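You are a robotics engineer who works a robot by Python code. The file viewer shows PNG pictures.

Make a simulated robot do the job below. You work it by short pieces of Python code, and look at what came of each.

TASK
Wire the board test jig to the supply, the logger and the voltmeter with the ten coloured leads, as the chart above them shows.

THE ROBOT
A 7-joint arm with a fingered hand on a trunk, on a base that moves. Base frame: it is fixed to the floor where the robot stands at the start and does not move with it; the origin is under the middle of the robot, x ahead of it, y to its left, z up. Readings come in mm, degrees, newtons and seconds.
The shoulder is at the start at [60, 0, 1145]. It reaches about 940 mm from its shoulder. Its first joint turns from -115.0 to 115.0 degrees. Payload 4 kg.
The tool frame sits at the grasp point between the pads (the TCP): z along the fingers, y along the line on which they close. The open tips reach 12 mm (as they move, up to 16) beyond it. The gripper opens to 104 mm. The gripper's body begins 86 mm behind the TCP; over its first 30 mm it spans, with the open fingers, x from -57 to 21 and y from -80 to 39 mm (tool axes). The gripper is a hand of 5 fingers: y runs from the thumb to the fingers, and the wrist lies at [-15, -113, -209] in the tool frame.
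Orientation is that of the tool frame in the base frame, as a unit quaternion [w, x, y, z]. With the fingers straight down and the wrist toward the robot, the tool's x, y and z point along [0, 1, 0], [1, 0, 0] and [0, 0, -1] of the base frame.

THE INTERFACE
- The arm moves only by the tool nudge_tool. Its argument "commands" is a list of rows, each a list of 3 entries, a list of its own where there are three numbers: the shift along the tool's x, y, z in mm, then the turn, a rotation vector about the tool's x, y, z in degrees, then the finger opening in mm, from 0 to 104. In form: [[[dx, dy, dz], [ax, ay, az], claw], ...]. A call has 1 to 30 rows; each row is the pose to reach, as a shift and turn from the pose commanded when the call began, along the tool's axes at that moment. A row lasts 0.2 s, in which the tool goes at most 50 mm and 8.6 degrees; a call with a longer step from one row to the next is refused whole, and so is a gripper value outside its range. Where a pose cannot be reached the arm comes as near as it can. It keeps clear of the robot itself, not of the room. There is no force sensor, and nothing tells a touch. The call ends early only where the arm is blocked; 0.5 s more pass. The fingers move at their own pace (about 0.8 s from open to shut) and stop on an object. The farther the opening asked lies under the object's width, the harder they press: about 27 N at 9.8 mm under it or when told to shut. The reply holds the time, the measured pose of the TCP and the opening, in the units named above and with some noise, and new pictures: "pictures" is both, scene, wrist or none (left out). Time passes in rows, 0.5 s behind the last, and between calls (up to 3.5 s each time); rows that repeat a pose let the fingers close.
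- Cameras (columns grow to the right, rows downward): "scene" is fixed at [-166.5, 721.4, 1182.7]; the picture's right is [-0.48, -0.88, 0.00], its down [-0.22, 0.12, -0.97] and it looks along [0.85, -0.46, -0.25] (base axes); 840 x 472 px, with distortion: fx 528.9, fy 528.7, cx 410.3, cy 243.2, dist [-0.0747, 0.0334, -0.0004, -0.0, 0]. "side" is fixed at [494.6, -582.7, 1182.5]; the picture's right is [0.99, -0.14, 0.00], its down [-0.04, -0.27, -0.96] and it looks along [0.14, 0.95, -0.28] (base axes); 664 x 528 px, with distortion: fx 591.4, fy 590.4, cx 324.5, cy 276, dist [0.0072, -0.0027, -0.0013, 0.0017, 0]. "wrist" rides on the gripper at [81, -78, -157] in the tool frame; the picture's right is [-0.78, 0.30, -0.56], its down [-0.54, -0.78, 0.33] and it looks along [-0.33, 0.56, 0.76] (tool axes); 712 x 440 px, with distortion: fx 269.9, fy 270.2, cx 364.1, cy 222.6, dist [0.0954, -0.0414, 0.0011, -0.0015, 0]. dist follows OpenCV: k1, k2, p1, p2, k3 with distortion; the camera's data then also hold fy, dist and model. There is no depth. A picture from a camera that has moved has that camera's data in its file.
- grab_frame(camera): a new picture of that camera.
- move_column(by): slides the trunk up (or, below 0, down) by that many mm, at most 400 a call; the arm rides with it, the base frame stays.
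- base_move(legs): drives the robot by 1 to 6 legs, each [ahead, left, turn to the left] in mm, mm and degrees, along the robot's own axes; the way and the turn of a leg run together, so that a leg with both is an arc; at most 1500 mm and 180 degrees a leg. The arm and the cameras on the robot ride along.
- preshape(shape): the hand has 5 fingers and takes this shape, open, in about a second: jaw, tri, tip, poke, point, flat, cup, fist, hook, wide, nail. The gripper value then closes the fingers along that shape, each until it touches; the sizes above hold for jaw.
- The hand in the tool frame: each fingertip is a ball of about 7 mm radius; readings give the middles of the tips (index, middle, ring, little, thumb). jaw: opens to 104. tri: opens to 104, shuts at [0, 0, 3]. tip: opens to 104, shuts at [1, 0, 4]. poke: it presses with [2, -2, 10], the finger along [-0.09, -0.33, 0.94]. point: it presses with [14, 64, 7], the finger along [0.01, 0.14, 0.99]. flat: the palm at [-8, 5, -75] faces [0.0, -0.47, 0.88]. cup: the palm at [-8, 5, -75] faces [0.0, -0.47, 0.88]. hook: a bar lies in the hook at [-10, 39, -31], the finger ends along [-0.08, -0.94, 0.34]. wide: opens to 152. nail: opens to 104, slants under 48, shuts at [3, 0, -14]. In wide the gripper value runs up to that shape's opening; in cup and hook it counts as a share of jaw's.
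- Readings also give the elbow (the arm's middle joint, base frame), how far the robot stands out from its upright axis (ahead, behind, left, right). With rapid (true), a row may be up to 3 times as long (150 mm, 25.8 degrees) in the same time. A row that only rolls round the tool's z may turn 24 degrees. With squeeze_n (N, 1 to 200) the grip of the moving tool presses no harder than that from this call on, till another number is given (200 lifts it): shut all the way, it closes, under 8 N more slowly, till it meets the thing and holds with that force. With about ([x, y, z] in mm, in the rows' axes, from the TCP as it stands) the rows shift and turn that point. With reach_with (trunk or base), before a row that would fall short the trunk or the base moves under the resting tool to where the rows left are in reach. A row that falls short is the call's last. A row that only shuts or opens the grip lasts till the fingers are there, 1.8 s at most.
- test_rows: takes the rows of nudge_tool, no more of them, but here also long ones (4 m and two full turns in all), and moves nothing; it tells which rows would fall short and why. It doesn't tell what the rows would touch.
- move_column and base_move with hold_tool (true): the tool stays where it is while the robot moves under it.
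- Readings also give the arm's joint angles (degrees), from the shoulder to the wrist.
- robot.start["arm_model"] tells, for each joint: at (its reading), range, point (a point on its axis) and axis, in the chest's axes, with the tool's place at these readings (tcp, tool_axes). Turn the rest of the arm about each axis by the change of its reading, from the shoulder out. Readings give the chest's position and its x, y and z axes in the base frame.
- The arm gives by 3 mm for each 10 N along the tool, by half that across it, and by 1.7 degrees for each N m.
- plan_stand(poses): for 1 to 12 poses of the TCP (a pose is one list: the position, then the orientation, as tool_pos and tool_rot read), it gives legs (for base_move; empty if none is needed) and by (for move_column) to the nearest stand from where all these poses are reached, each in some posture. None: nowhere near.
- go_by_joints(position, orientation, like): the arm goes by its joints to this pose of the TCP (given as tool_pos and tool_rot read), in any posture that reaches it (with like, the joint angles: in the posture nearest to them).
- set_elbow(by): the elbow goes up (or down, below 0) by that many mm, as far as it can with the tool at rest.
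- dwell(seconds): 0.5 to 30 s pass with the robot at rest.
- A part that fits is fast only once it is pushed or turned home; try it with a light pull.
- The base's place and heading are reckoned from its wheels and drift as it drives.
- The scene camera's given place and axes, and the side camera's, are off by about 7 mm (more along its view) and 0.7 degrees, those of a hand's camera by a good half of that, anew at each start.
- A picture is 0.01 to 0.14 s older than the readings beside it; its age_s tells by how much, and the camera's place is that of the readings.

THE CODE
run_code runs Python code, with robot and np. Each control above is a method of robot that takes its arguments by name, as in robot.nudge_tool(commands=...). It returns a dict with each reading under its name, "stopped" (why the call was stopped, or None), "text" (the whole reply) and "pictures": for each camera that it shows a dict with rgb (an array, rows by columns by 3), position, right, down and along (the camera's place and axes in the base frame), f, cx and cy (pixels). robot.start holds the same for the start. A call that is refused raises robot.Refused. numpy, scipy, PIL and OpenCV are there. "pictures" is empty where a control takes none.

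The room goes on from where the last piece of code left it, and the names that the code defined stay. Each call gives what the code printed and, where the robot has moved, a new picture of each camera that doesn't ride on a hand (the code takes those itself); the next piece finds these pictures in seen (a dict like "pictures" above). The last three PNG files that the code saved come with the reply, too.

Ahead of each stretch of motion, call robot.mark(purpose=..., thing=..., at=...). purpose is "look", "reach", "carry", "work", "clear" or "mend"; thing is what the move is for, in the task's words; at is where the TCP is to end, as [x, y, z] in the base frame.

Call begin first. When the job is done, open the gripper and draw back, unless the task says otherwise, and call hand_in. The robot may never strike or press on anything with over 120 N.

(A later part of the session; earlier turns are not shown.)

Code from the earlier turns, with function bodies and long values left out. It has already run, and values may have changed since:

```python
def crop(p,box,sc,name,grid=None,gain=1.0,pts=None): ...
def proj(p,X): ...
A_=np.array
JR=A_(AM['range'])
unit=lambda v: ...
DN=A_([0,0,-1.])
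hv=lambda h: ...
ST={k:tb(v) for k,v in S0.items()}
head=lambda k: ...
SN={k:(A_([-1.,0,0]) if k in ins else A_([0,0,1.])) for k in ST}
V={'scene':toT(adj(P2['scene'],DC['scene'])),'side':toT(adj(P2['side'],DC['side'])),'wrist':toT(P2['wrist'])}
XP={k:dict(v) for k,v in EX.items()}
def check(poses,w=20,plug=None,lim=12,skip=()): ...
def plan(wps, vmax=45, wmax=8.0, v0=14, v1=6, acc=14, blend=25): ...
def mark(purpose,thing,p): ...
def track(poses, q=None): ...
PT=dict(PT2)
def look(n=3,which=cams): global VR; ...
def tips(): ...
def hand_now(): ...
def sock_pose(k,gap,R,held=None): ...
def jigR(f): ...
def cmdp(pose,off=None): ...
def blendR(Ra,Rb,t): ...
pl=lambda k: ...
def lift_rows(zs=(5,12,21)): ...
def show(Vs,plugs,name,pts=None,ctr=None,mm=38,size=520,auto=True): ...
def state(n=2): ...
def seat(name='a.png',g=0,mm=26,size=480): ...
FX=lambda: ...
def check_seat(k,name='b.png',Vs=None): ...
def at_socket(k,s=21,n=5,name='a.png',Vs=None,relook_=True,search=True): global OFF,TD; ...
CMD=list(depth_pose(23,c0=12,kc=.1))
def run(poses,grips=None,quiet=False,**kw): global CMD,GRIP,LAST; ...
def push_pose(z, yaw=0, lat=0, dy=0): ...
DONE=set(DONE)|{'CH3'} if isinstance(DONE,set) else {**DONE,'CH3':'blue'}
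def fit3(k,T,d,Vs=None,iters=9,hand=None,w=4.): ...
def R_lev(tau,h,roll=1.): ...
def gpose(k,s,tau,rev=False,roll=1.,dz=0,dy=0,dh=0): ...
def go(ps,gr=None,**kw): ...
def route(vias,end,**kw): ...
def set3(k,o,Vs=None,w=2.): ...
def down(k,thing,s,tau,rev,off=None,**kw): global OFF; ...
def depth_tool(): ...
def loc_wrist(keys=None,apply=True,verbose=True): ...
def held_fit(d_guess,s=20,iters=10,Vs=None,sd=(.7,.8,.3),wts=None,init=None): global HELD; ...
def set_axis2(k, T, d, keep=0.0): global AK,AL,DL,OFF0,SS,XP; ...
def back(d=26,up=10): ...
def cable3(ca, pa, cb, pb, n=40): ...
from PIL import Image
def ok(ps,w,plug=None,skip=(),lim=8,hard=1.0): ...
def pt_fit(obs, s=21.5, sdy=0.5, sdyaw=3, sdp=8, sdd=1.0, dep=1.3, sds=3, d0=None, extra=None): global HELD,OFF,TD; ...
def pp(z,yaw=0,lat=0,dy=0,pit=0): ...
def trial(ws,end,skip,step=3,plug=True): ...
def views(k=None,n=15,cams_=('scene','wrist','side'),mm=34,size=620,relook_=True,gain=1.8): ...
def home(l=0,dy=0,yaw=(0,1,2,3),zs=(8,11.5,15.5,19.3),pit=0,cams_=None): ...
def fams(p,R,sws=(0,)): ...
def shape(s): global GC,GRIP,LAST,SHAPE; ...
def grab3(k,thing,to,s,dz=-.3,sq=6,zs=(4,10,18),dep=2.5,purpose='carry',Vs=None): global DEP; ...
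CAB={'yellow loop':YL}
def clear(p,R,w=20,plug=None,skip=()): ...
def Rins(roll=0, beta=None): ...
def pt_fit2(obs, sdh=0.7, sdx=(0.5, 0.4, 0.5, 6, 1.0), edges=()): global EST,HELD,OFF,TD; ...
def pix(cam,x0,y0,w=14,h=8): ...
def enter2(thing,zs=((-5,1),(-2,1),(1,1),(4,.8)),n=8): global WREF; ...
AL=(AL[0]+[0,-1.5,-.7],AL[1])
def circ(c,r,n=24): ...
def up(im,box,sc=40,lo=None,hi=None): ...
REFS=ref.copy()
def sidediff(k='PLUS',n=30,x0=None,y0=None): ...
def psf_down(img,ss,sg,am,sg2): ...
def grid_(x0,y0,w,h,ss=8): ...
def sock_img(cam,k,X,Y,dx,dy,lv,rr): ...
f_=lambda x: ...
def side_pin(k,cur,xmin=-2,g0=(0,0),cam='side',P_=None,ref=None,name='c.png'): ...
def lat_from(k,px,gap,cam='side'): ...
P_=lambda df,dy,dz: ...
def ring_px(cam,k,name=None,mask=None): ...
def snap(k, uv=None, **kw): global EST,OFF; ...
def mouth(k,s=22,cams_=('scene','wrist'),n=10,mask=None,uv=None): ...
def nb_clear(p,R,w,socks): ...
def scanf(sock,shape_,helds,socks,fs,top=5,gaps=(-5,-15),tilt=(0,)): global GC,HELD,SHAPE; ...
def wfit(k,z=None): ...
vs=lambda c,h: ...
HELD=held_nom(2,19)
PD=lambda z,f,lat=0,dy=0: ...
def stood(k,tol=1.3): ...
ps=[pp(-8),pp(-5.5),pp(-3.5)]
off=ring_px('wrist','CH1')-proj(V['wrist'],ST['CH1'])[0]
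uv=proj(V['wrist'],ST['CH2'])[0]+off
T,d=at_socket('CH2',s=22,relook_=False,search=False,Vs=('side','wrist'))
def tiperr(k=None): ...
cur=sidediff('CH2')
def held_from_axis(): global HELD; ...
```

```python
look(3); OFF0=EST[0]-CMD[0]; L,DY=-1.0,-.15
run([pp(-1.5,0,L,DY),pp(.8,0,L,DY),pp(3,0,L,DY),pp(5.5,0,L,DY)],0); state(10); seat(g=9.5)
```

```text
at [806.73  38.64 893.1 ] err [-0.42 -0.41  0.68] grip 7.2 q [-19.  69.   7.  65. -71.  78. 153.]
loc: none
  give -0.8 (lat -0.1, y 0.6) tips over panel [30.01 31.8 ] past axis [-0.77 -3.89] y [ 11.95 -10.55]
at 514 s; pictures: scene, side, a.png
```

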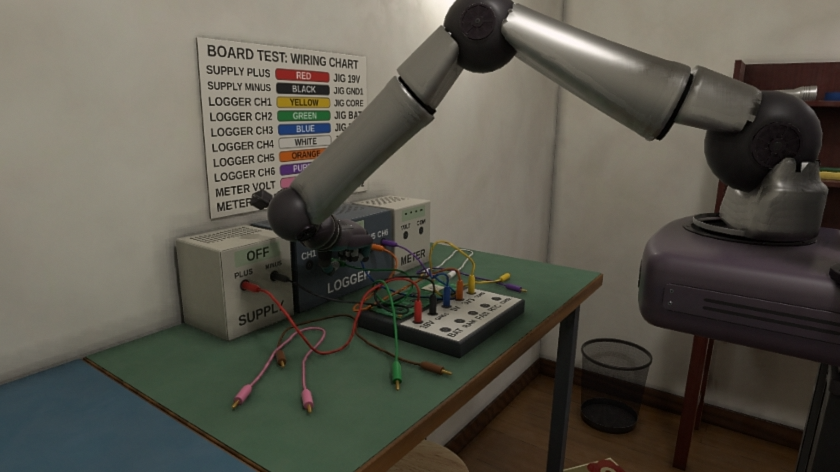

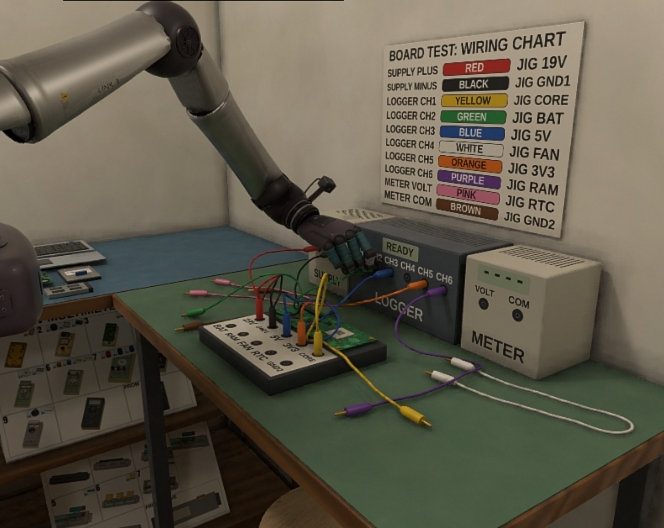

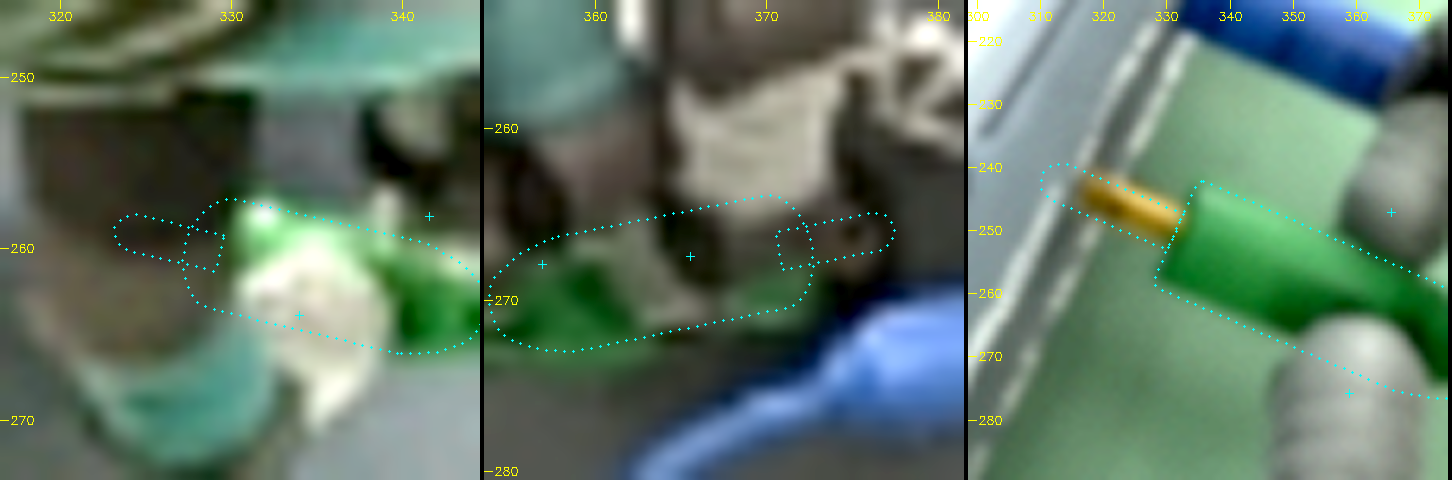

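```python
print(check([pp(17,2,L,DY)],10,lim=20))
home(-1.2,-.3,yaw=(0,.7,1.4,2),zs=(8.5,12,15.5,19),cams_=('side','wrist')); Image.open('a.png').save('b.png')
```

```text
{('CH3', 'index'): (9.2, 0), ('instr', 'thumb'): (11.5, 0), ('CH3', 'mid'): (11.9, 0), ('instr', 'index'): (12.8, 0), ('CH3', 'ring'): (19.1, 0)}
at [817.63  40.01 893.5 ] err [-3.02  0.8   0.93] grip 6.7 q [-19.  71.   6.  60. -70.  79. 151.]
loc: none
  give 1.9 (lat -1.0, y -0.2) tips over panel [19.44 22.28] past axis [-2.05 -3.61] y [  9.19 -10.  ]
at 515 s; pictures: scene, side, a.png, b.png
```

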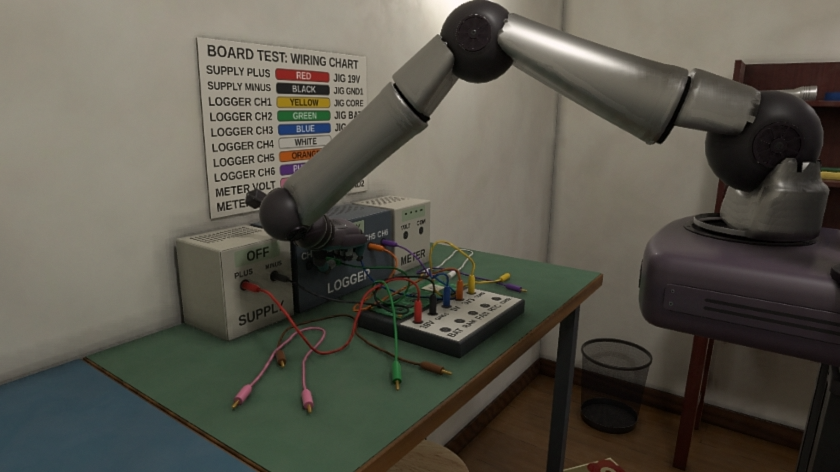

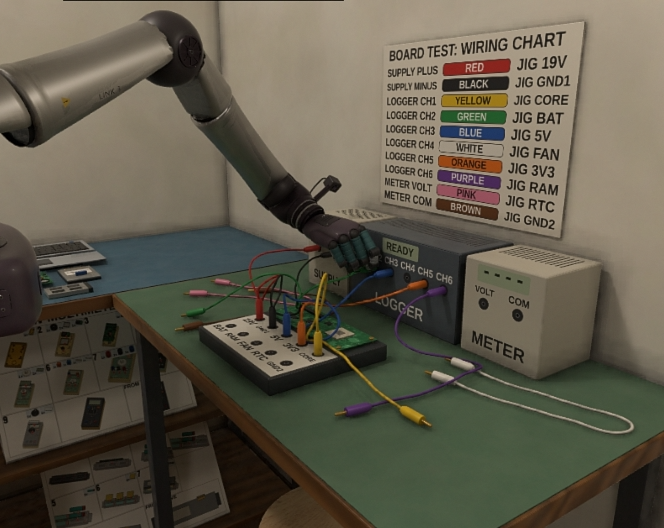

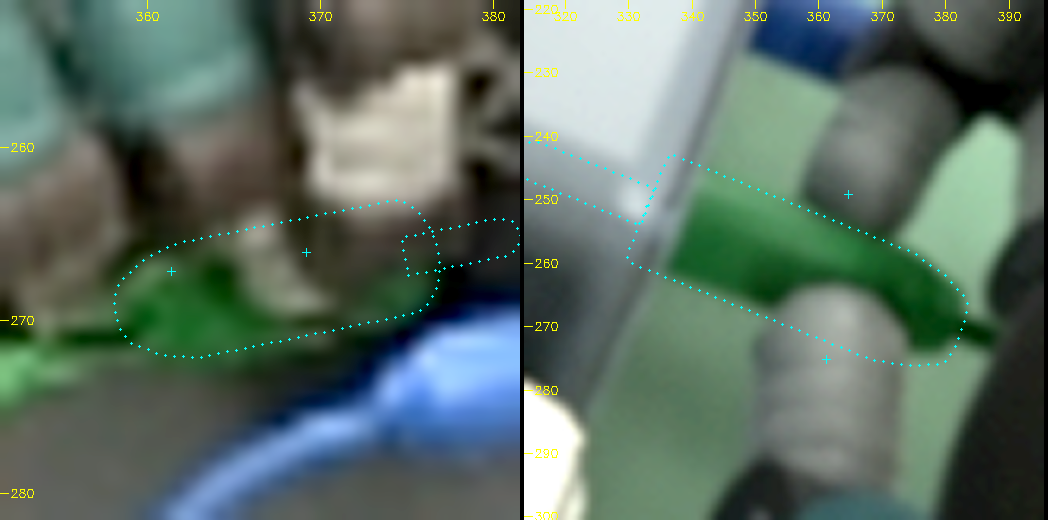

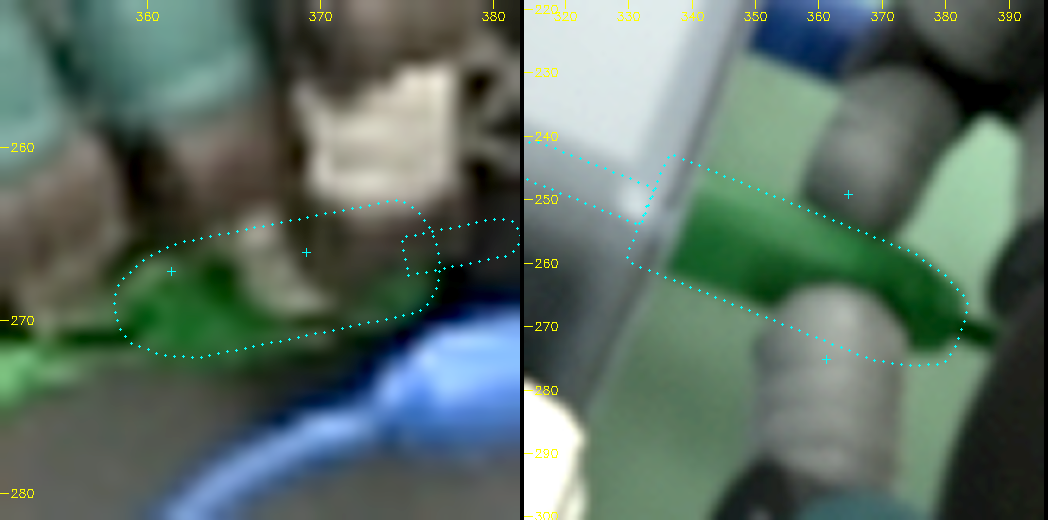

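```python
run([pp(15,1,-1.2,-.3),pp(12.6,.7,-1.2,-.3)],0); state(10); show({c:V[c] for c in ('side','wrist')},[(ST[AK]-SN[AK]*15,-SN[AK])],'a.png',tips(),mm=28,ctr=ST[AK]+SN[AK]*16,size=400)
crop(V['scene'],(320,250,480,400),7,'b.png',grid=10,gain=1.5); crop(V['side'],(160,245,320,345),8,'c.png',grid=10,gain=1.7)
```

```text
at [815.44  39.63 893.1 ] err [1.19 0.38 0.55] grip 6.1 q [-19.  70.   6.  62. -71.  78. 151.]
loc: none
  give -2.2 (lat -0.4, y 0.9) tips over panel [21.53 23.26] past axis [-1.47 -2.68] y [ 10.28 -10.85]
at 516 s; pictures: scene, side, a.png, b.png, c.png
```

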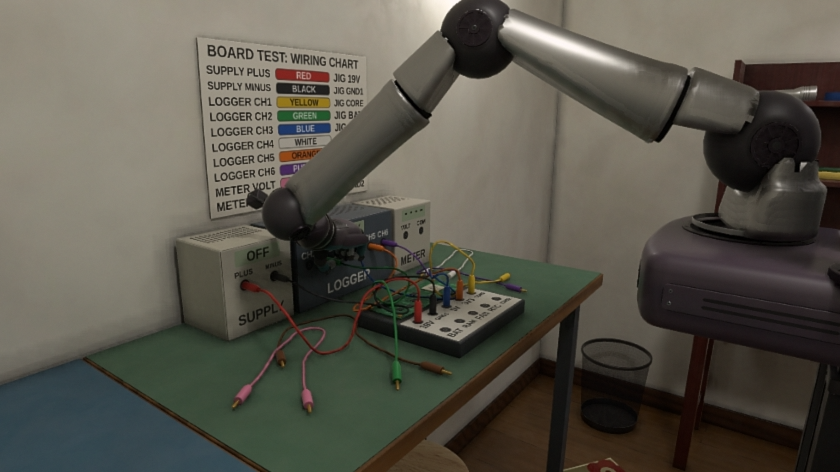

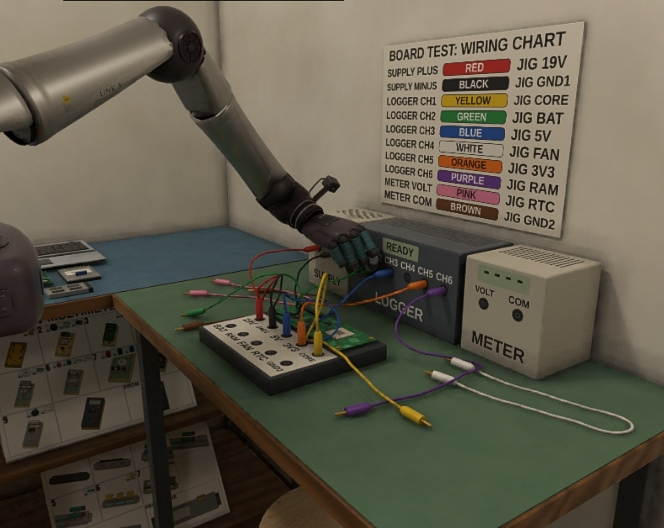

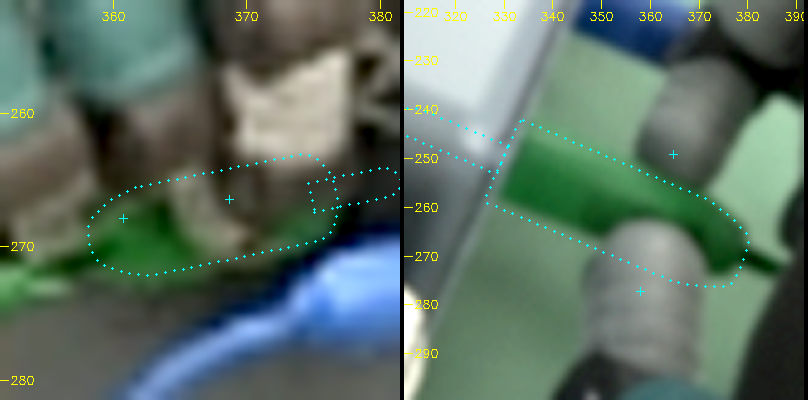

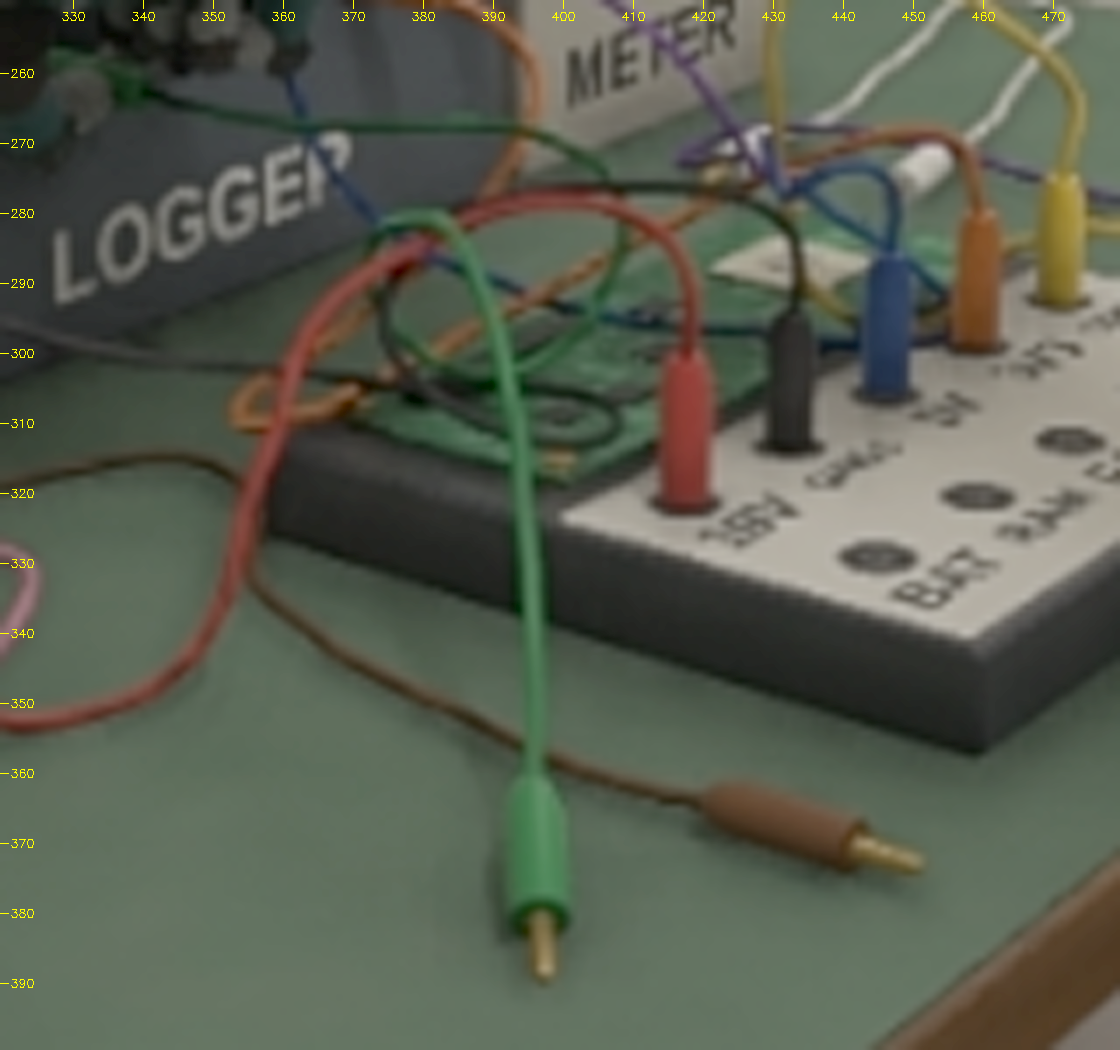

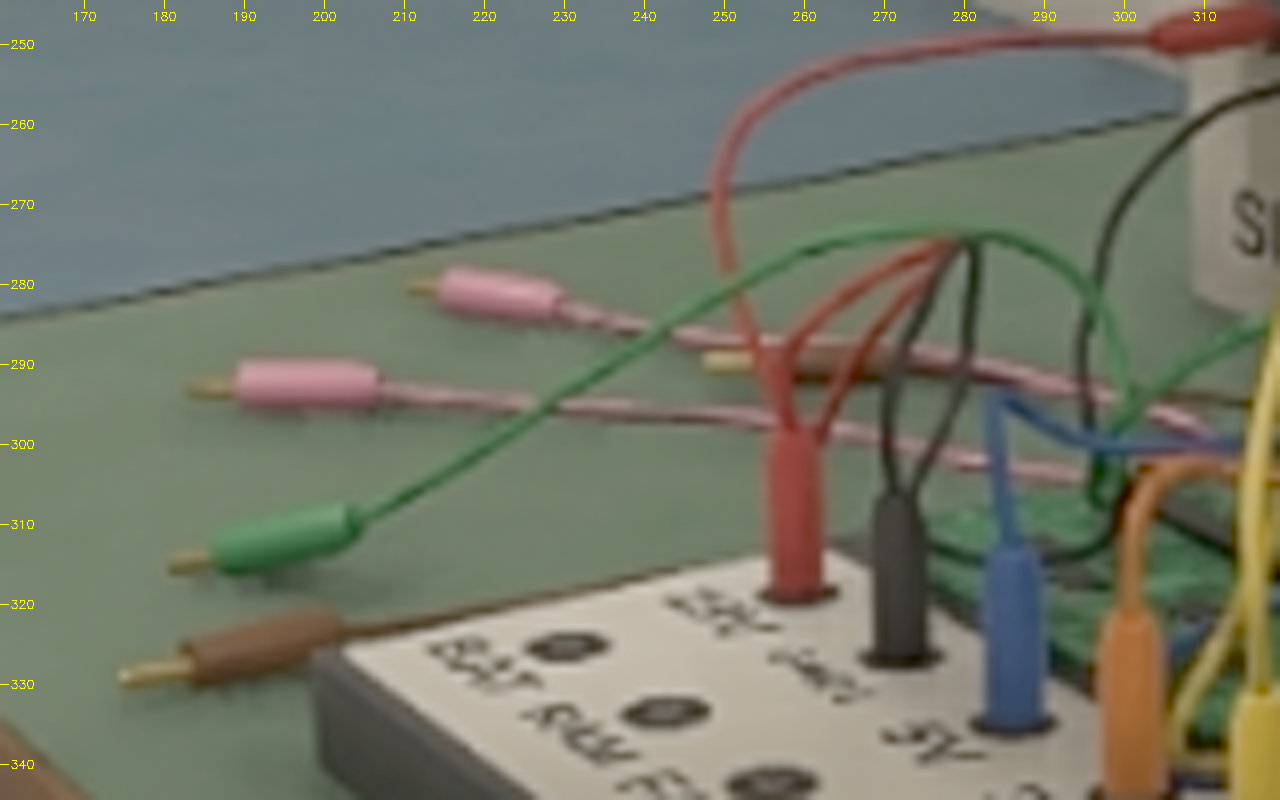

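```python
DONE['CH2']='green'
T,d=set3('green1',{'scene':[(397.3,390),(396,359.5)],'side':[(180.5,315.3),(205,309.5)]},w=1.5); show(FX(),[(T,d)],'a.png',mm=40,size=420)
g1=cable3('scene',[(395.7,350),(394.5,325),(392,300),(387,285),(380,280)],'side',[(205,309.5),(220,300),(240,286),(258,276),(272,273),(285,274.5),(295,280)]); print(g1)
scanf('BAT','nail',[(20,22)],['19V','GND1','5V'],range(-40,50,10),top=9)
```

```text
len 53.5 0.5
green1 [536.41 222.93 822.01] [566.57 186.49 838.21] head 129.6 pitch -18.9 0.0
[[576.3 173.9 847.2   0.1]
 [597.8 148.4 870.8   0.1]
 [623.  121.5 895.7   0.1]
 [648.2 101.5 908.9   0.2]
 [674.6  86.  907.4   0.7]]
nail (20, 22) f -20 score 14.9 margin 15 [  1.  71.   7. 137. -14. -99. -91.] [('jig', (14.9, 'index')), ('trunk', (15.7, 'wrist')), ('19V', (36.2, 'index')), ('19Vcord', (40.9, 'index'))]
nail (20, 22) f -10 score 14.9 margin 17 [  2.  69.   0. 135. -30. -96. -90.] [('jig', (14.9, 'index')), ('19V', (38.2, 'index')), ('19Vcord', (42.8, 'index')), ('GND1', (49.3, 'thumb'))]
nail (20, 22) f 0 score 14.9 margin 19 [ 11.  67.  -0. 133. 132.  88.  87.] [('jig', (14.9, 'index')), ('19V', (40.2, 'index')), ('GND1', (44.1, 'thumb')), ('19Vcord', (44.8, 'index'))]
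nail (20, 22) f 10 score 14.9 margin 23 [ 17.  66.   0. 129. 117.  80.  89.] [('jig', (14.9, 'index')), ('GND1', (38.1, 'thumb')), ('19V', (39.1, 'thumb')), ('GND1cord', (42.3, 'thumb'))]
nail (20, 22) f 20 score 14.9 margin 28 [ 21.  64.   0. 124. 103.  76.  94.] [('jig', (14.9, 'index')), ('GND1', (32.4, 'thumb')), ('GND1cord', (36.5, 'thumb')), ('19V', (36.8, 'thumb'))]
nail (20, 22) f -40 score 12.3 margin 18 [-31.  68.  -0. 134.  31. -93. -66.] [('trunk', (12.3, 'wrist')), ('jig', (14.9, 'index')), ('19V', (30.4, 'index')), ('19Vcord', (34.8, 'index'))]
nail (20, 22) f -30 score 10.8 margin 16 [-21.  70.   0. 136.  12. -99. -72.] [('trunk', (10.8, 'wrist')), ('jig', (14.9, 'index')), ('19V', (34.0, 'index')), ('19Vcord', (38.5, 'index'))]
nail (20, 22) f 30 score 10.7 margin 33 [ 22.  64.  -0. 119.  90.  74. 100.] [('table', (10.7, 'cam')), ('jig', (14.9, 'index')), ('GND1', (27.1, 'thumb')), ('GND1cord', (31.2, 'thumb'))]
nail (20, 22) f 40 score 4.7 margin 39 [ 22.  64.  -0. 113.  78.  75. 106.] [('table', (4.7, 'cam')), ('jig', (13.9, 'cam')), ('GND1', (22.5, 'thumb')), ('GND1cord', (26.8, 'thumb'))]
at 516 s; pictures: a.png
```

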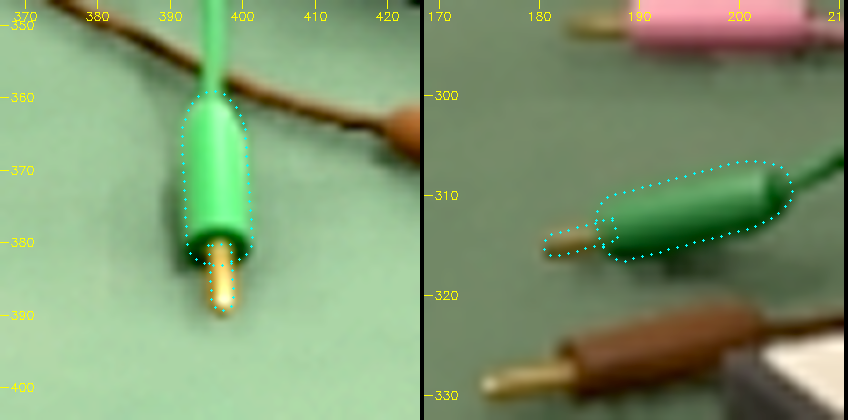

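```python
CAB['red']=A_([[793,227,905],[744,243,906],[707,254,895],[692,247,864],[690,232,837],[688,205,823],[675,178,828],[662,152,860],[668,122,890],[664,98,905],[648,78,916],[624,69,912],[613,68,895.]])
kw=dict(roll=1e-6,dz=-.3)
gp=gpose('green1',22,4,False,**kw); print(check([gp],18,None,20,('green1',)))
hp=cmdp((gp[0]+[0,0,20]+hv(head('green1'))*4,gp[1]),A_([0,-.5,0]))
vs=[(back(22,10),0),(back(45,55)+[-20,0,0],.1),(A_([650,170,1010.]),.6),(hp[0]+[-3,3,55],.97)]
ps=route(vs,hp,v0=8,acc=10,v1=5); print(track(ps).round()[::2])
print(ok(ps[1:],18,skip=('green1','CH2')), [nb_clear(*p,16,['CH3']) for p in ps[:2]])
```

```text
{('brown2', 'thumb'): (6.0, 0), ('table', 'index'): (6.3, 0), ('table', 'thumb'): (7.3, 0), ('table', 'mid'): (18.2, 0)}
[[ -20.   69.    6.   63.  -70.   79.  151.]
 [ -20.   61.    7.   71.  -71.   77.  150.]
 [ -21.   48.    8.   87.  -77.   69.  145.]
 [ -22.   41.    9.   99.  -84.   61.  143.]
 [ -22.   34.   11.  108.  -91.   52.  140.]
 [ -20.   28.   13.  115.  -97.   42.  135.]
 [ -18.   24.   15.  121. -105.   31.  131.]
 [ -10.   27.   20.  125. -130.   24.  141.]
 [   0.   33.   28.  127. -153.   21.  146.]
 [  13.   45.   39.  127. -159.   20.  131.]
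 [  18.   56.   43.  124. -157.   23.  118.]]
21 {} reach ok
True [{'CH3': (15.7, 'index'), 'CH3cord': (21.1, 'index')}, {'CH3': (32.1, 'index'), 'CH3cord': (36.3, 'index')}]
at 516 s; pictures: scene, side
```

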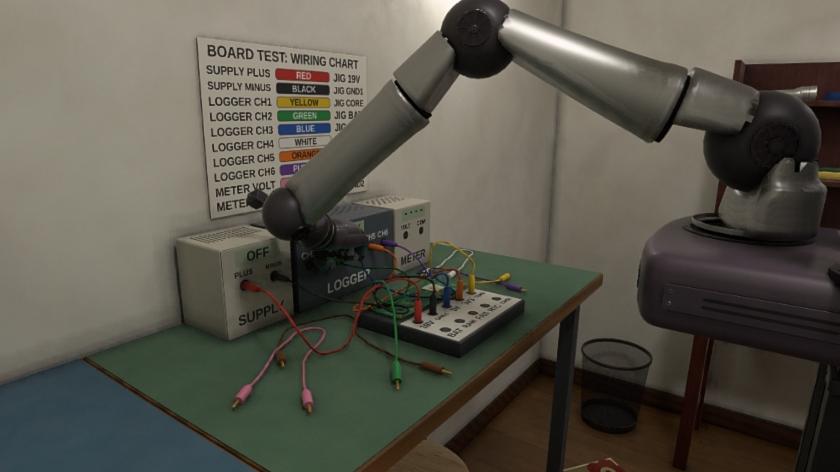

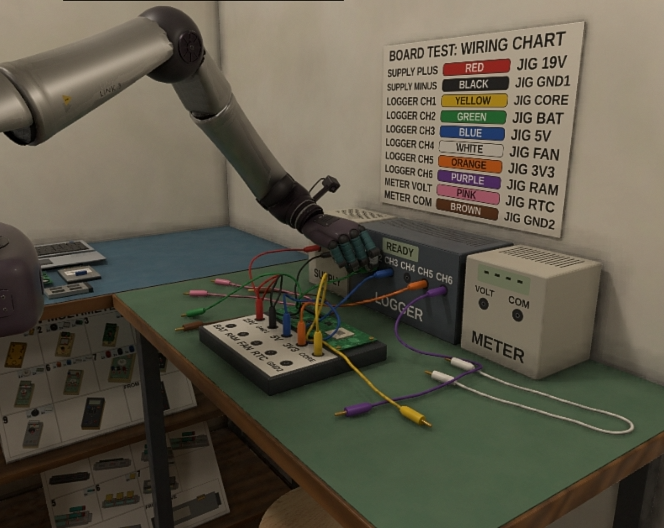

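```python
print(JR.T)
fams(*hp,sws=(-30,0,30))
for via2,ro,h2 in (((720,130,1000),-15,95),((700,160,980),-15,115),((690,170,980),-22,120),((680,180,960),-10,125)):
    R2=R_lev(4,h2,ro); vs=[(back(22,10),0),(back(45,55)+[-20,0,0],blendR(CMD[1],R2,.15)),(A_(via2,float),R2),(hp[0]+[-3,3,55],blendR(R2,hp[1],.9))]
    ps=route(vs,hp,v0=8,acc=10,v1=5); Q=track(ps); print(via2,ro,h2,len(ps),R2[:,1].round(2)); print(Q[4::2].round(),Q[-1].round())
```

```text
[[-112.  -18. -147.    2. -164. -115. -172.]
 [ 112.  155.  147.  152.  164.  115.  172.]]
  sw -30 [ -54.   54.  -36.  123.  133.   45. -129.]
  sw -30 [-54.  54. -36. 123. -47. -45.  51.]
  sw 0 [ -21.   45.    0.  123.  146.   27. -163.]
  sw 0 [-21.  45.   0. 123. -34. -27.  17.]
  sw 30 [  12.   54.   36.  123. -168.   22.  132.]
  sw 30 [ 12.  54.  36. 123.  12. -22. -48.]
(720, 130, 1000) -15 95 24 [ 0.96  0.08 -0.26]
[[-19.  49.   8.  83. -72.  68. 139.]
 [-17.  43.   9.  90. -73.  57. 129.]
 [-14.  38.  10.  94. -71.  46. 115.]
 [ -7.  36.  15.  96. -65.  38.  96.]
 [  3.  36.  26.  95. -56.  34.  72.]
 [ 14.  40.  39.  92. -47.  37.  48.]
 [ 16.  39.  40. 102. -46.  27.  39.]
 [  0.  33.  22. 117. -48.   3.  38.]
 [-18.  37.   5. 125. -34. -19.  20.]
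 [-17.  45.   4. 124. -31. -25.  13.]] [-17.  45.   4. 123. -31. -26.  12.]
(700, 160, 980) -15 115 25 [ 0.88  0.41 -0.26]
[[-19.  49.   8.  84. -74.  68. 140.]
 [-17.  43.   9.  91. -77.  57. 131.]
 [-15.  39.  10.  97. -78.  46. 120.]
 [-12.  36.  10.  99. -74.  34. 104.]
 [ -2.  36.  21. 100. -68.  29.  82.]
 [ 10.  39.  35.  98. -58.  30.  56.]
 [ 19.  46.  49.  94. -51.  36.  33.]
 [ 21.  45.  50. 105. -56.  26.  31.]
 [ -6.  34.  16. 121. -44.  -7.  28.]
 [-21.  41.   0. 124. -36. -24.  21.]
 [-21.  45.   0. 123. -34. -27.  17.]] [-21.  45.   0. 123. -34. -27.  17.]
(690, 170, 980) -22 120 26 [ 0.8   0.46 -0.37]
[[-19.  50.   8.  82. -72.  68. 139.]
 [-17.  44.   9.  90. -74.  58. 129.]
 [-16.  40.   9.  94. -74.  48. 116.]
 [-10.  37.  15.  97. -71.  40. 100.]
 [ -0.  37.  25.  97. -66.  36.  80.]
 [  7.  39.  34.  95. -56.  36.  56.]
 [ 12.  43.  41.  91. -45.  39.  32.]
 [ 15.  48.  47.  89. -39.  44.  14.]
 [ 12.  40.  39. 111. -45.  16.  22.]
 [-13.  37.  10. 124. -34. -16.  16.]
 [-17.  44.   4. 124. -31. -25.  13.]] [-17.  45.   4. 123. -31. -26.  12.]
(680, 180, 960) -10 125 25 [ 0.81  0.56 -0.17]
[[-19.  49.   8.  84. -76.  68. 141.]
 [-18.  44.   9.  93. -81.  57. 135.]
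 [-16.  39.   9. 100. -86.  46. 128.]
 [-14.  36.  10. 104. -89.  34. 118.]
 [-11.  34.  11. 105. -86.  22. 102.]
 [  3.  36.  26. 104. -74.  19.  73.]
 [ 16.  42.  42. 101. -59.  23.  40.]
 [ 20.  46.  49. 103. -52.  23.  21.]
 [ -6.  35.  16. 121. -50.  -8.  31.]
 [-21.  41.  -0. 124. -37. -25.  21.]
 [-21.  45.   0. 123. -34. -27.  17.]] [-21.  45.   0. 123. -34. -27.  17.]
at 516 s; pictures: none, as the robot has not moved
```

```python
R2=R_lev(4,95,-15); vs=[(back(22,10),0),(back(45,55)+[-20,0,0],blendR(CMD[1],R2,.15)),(A_([715,130,1000.]),R2),(hp[0]+[-3,3,55],blendR(R2,hp[1],.9))]
ps=route(vs,hp,v0=8,acc=10,v1=5)
if ok(ps[1:],18,skip=('green1','CH2')):
    mark('clear','green lead plug in CH2',ps[2][0]); run([CMD],15,quiet=True); mark('reach','green lead plug',gp[0]); go(ps,[15]*3+[18]*(len(ps)-3))
    look(1); look(4); loc_wrist(); print('est-cmd',EST[0]-CMD[0]); T0=PT['green1'][0]; T,d=fit3('green1',*pl('green1'),hand=hand_now(),w=2); print('moved',T-T0); show(V,[(T,d)],'a.png',tips(),mm=40,size=420)
    check_seat('CH2')
```

```text
22 {} reach ok
at [559.76 196.8  840.8 ] err [ 2.38 -1.29  1.47] grip 18.8 q [-32.  46. -13. 123. -42. -33.  31.]
loc: none
est-cmd [ 1.32 -1.28  0.43]
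green1 [537.44 223.54 824.05] [567.48 186.56 839.22] head 129.1 pitch -17.7 0.0
moved [1.04 0.61 2.04]
  gap 1.1 dir [ 1.    0.02 -0.01] step 0.01 [0.44 0.3  0.14 0.53 0.32]
at 523 s; pictures: scene, side, a.png, b.png
```

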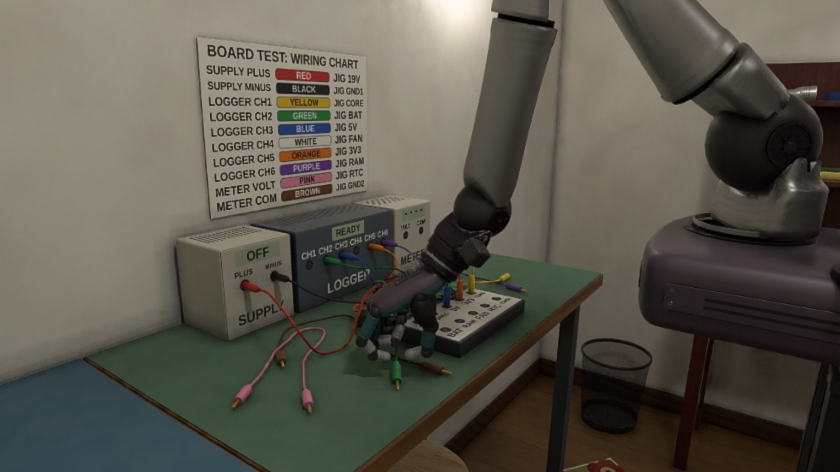

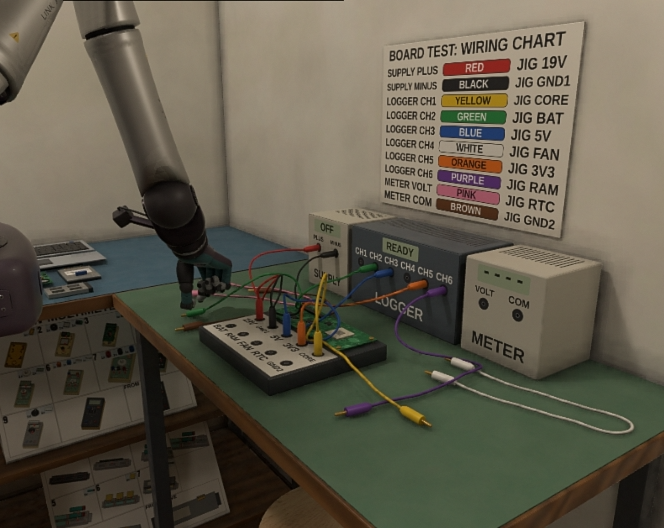

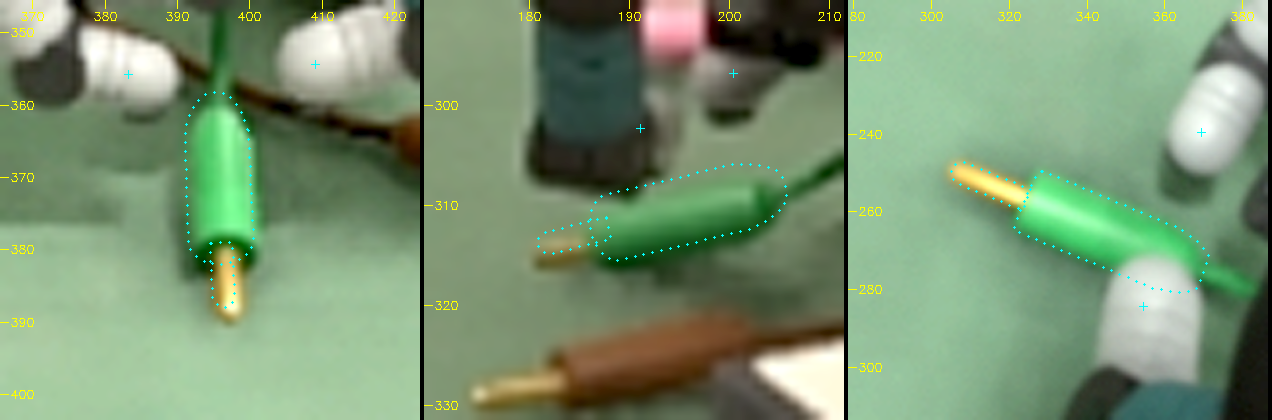

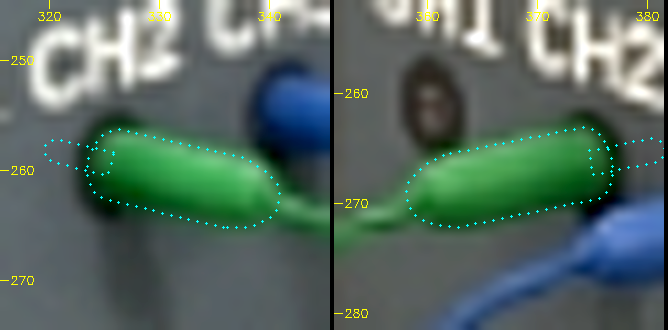

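```python
kw=dict(roll=1e-6,dz=-1.3)
down('green1','green lead plug',22,4,False,**kw)
T,d=fit3('green1',*pl('green1'),hand=hand_now(),w=2); ft=tips(); v=ft-T; up_=unit(-DN-(-DN@d)*d); print('s',-v@d-15,'above axis',v@up_,'lat',v@unit(np.cross(DN,d))); show(V,[(T,d)],'a.png',tips(),mm=40,size=420)
```

```text
loc: none
  give [-1.47  1.21 -0.93] tips z [832.87 834.13] lateral [ 16.6 -18.1] s [19.42 19.86] span 34.7 [  2.9  17.  -14.    3.  -17.7 -15.3]
green1 [536.54 222.61 822.95] [566.46 185.6  838.28] head 129.0 pitch -17.9 0.0
s [19.58 20.09] above axis [-0.72  0.44] lat [ 17.96 -16.74]
at 524 s; pictures: scene, side, a.png
```

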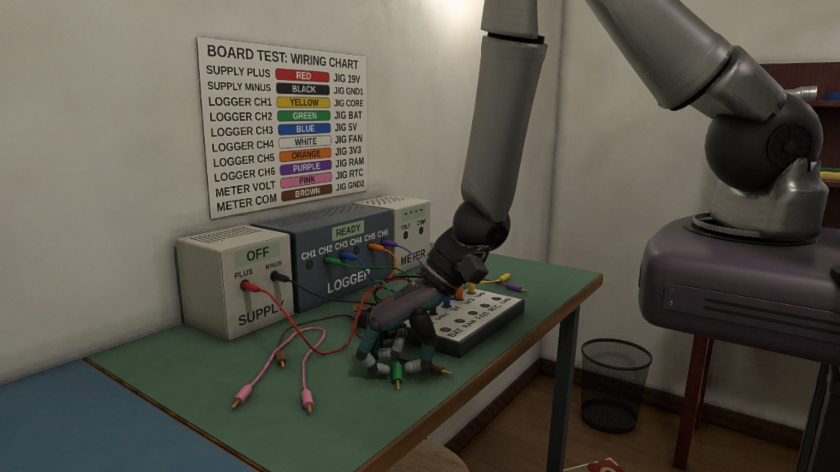

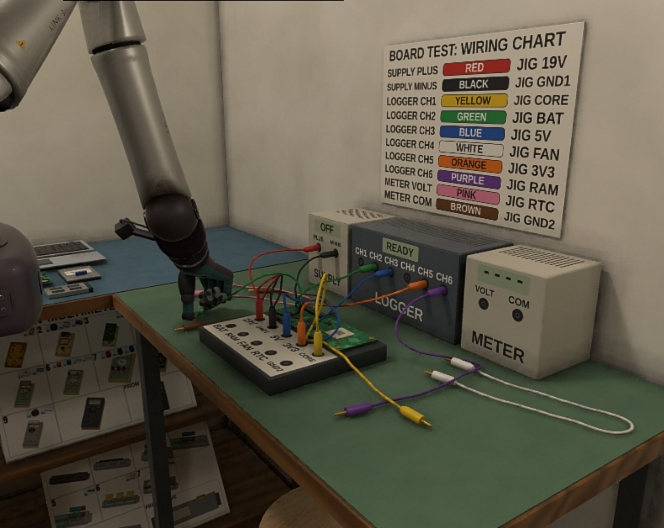

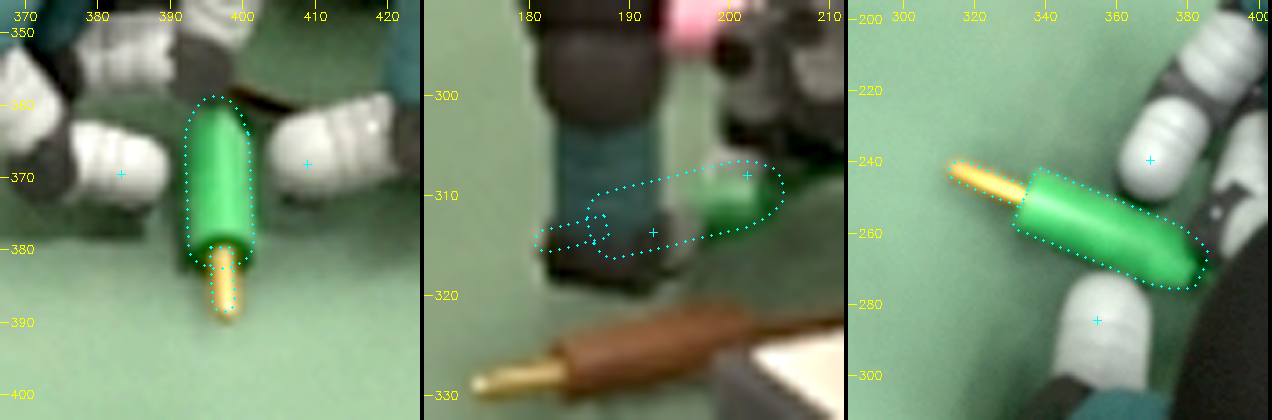

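```python
c=(CMD[0]-d*2+[0,0,.4],CMD[1]); run([c,c],[18,0],squeeze_n=6,quiet=True); mark('carry','green lead plug to BAT',ST['BAT']+SN['BAT']*21); DEP=.5
r=run(lift_rows((4,11,20,30)),0,quiet=True); look(1); look(4); ft=tips(); print('span',np.linalg.norm(ft[0]-ft[1]),r['grip_width'])
T,d=held_fit(pl('green1')[1],s=22,sd=(1,2.5,.3),iters=12); DEP=depth_tool(); print(DEP); show(V,[(T,d)],'a.png',tips(),mm=38,size=460)
PT.pop('green1')
Rj=jigR(12); end=sock_pose('BAT',13,Rj)
ws=[(A_([552,165,905.]),blendR(CMD[1],Rj,.35)),(sock_pose('BAT',62,Rj)[0]+[-8,25,0],blendR(CMD[1],Rj,.85)),(sock_pose('BAT',32,Rj)[0],Rj)]
ps=trial(ws,end,(),step=2)
```

```text
span 21.70783268776504 6.7
dir [-0.61  0.77 -0.17] pitch 13.9 yaw 0.8 step 0.09 [0.15 0.12 0.2  0.26 0.24] s [20.06 20.93] past axis [0.2 0.1] y [ 10.92 -10.78]
-0.2254058659561835
17 {('jig', 'pin'): (13.0, 16)} reach ok
[[ -31.   44.  -13.  124.  -41.  -32.   29.]
 [ -37.   42.  -18.  129.  -35.  -37.   17.]
 [ -46.   41.  -27.  135.  -29.  -48.    3.]
 [ -50.   44.  -34.  140.  -27.  -62.  -10.]
 [ -48.   50.  -38.  142.  -27.  -79.  -24.]
 [ -42.   57.  -39.  143.  -31.  -95.  -39.]
 [ -30.   64.  -37.  139.  -39. -108.  -58.]
 [ -18.   69.  -31.  133.  -49. -111.  -76.]
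 [ -11.   70.  -24.  131.  -52. -108.  -82.]]
max step [ 8.  4.  5.  3.  5.  8. 11.]
at 527 s; pictures: scene, side, a.png
```

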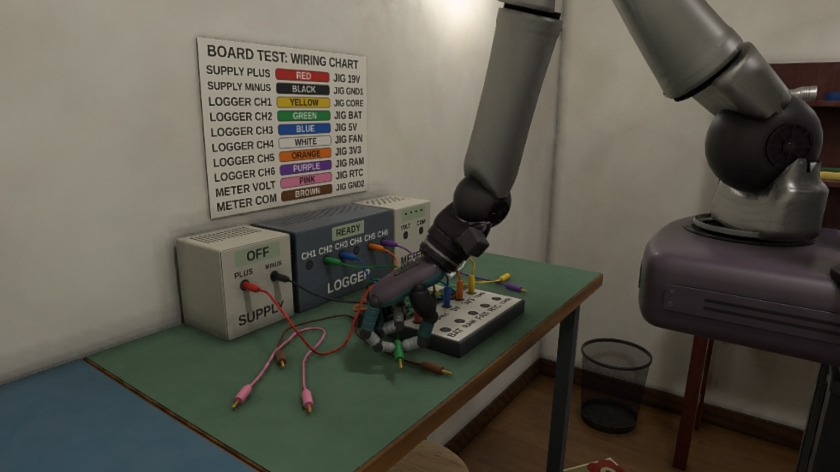

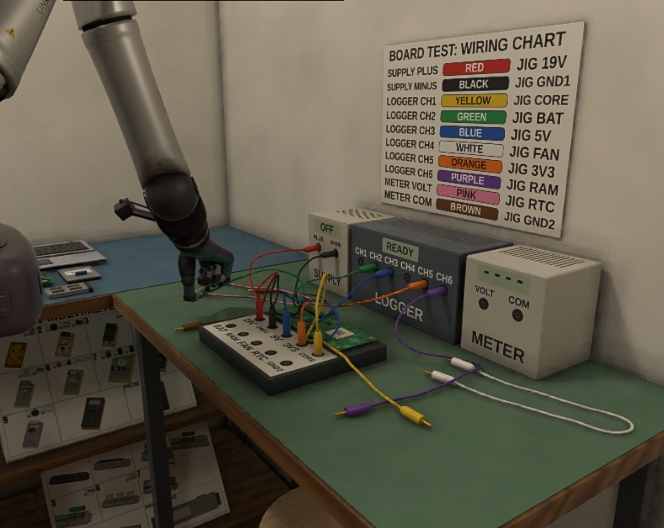

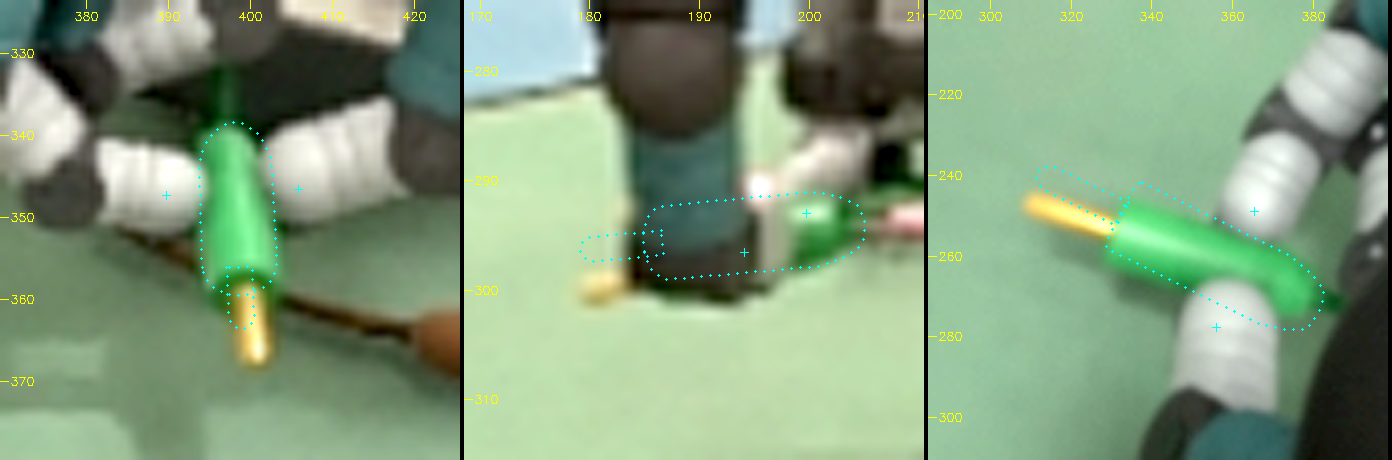

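```python
look(6); T,d=pt_fit([('wrist',0,(308.6,246.2),.6),('wrist',15,(331.8,254.2),.7),('scene',0,(400.8,368),.6),('side',0,(179,300),.6)],s=22,sdyaw=8,sdp=10,dep=0,sdy=1)
T,d=held_fit(d,s=22,sd=(1,2.5,.3),iters=12,init=(T,d)); show(V,[(T,d)],'a.png',tips(),mm=38,size=460); print(HELD)
```

```text
x [ 0.26 -0.15 21.12 10.03 -2.99] sd [0.95 0.8  0.32 1.85 1.54] res [ 0.3   0.47 -1.58 -0.7  -0.32 -1.66  1.33  0.57] tip sd [0.43 0.32 0.66]
dir [-0.64  0.7  -0.33] pitch 23.2 yaw -3.0 step 0.00 [0.09 0.05 0.16 0.14 0.13] s [21.05 20.5 ] past axis [-0.64 -1.2 ] y [12.93 -8.77]
(array([35.9 , -4.23,  0.49]), array([ 0.92, -0.05,  0.39]))
at 527 s; pictures: a.png
```

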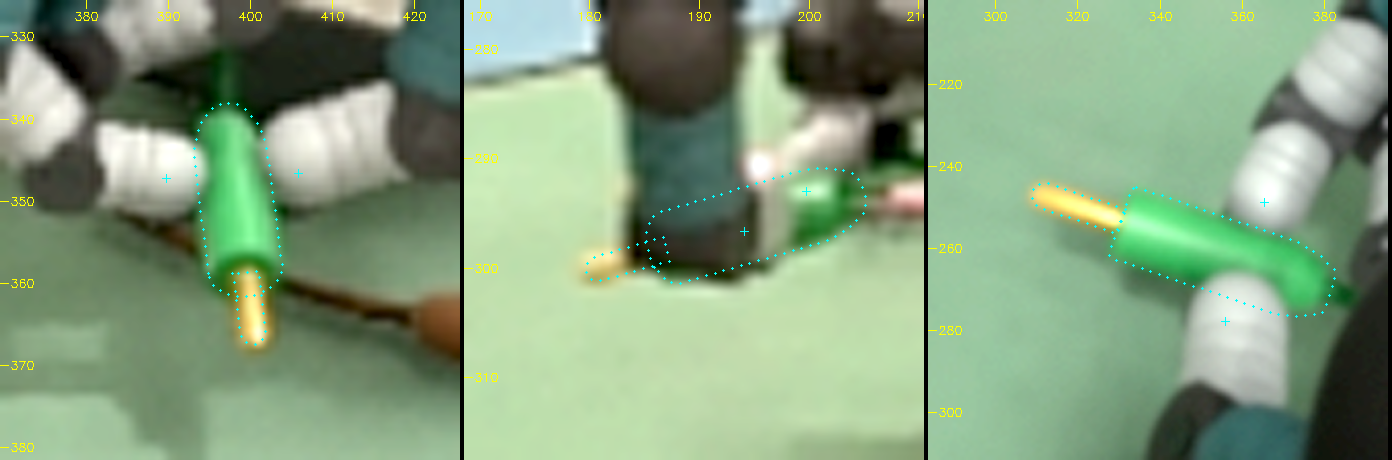

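```python
Rj=jigR(20); end=sock_pose('BAT',13,Rj)
ws=[(A_([556,165,905.]),blendR(CMD[1],Rj,.35)),(sock_pose('BAT',58,Rj)[0]+[-6,25,0],blendR(CMD[1],Rj,.85)),(sock_pose('BAT',30,Rj)[0],Rj)]
ps=plan([CMD]+ws+[end],v0=12,v1=4,acc=10); print(track(ps).round()[::4],check([sock_pose('BAT',-16,Rj)],9,lim=25))
if ok(ps,10,HELD): go(ps,0)
look(1); T,d=at_socket('BAT',s=21,n=8,search=False); crop(V['scene'],(300,220,540,380),5,'b.png',grid=20,gain=1.5)
```

```text
[[ -31.   44.  -13.  124.  -42.  -32.   29.]
 [ -34.   39.  -19.  133.  -36.  -46.    2.]
 [ -32.   44.  -29.  139.  -44.  -73.  -25.]
 [ -22.   57.  -36.  134.  -59.  -99.  -54.]
 [ -15.   67.  -33.  127.  -63. -105.  -68.]] {('jig', 'thumb'): (12.3, 0), ('jig', 'index'): (13.8, 0)}
17 {} reach ok
at [573.03  75.65 892.3 ] err [ 0.35 -0.42 -0.04] grip 6.7 q [ -10.   65.  -29.  127.  -66. -100.  -70.]
loc ['CH1'] -> [ 0.18 -0.47 -0.32  0.    0.04 -0.06] max res px 0.1
est-cmd [ 0.49 -1.37 -1.38]
dir [-0.13 -0.08 -0.99] pitch 14.6 yaw -4.8 step 0.02 [0.14 0.16 0.09 0.22 0.19] s [21.78 20.52] past axis [-4.58 -5.22] y [12.32 -9.38]
tip-socket [-1.23 -1.26 10.92] angle 8.9
at 531 s; pictures: scene, side, a.png, b.png
```

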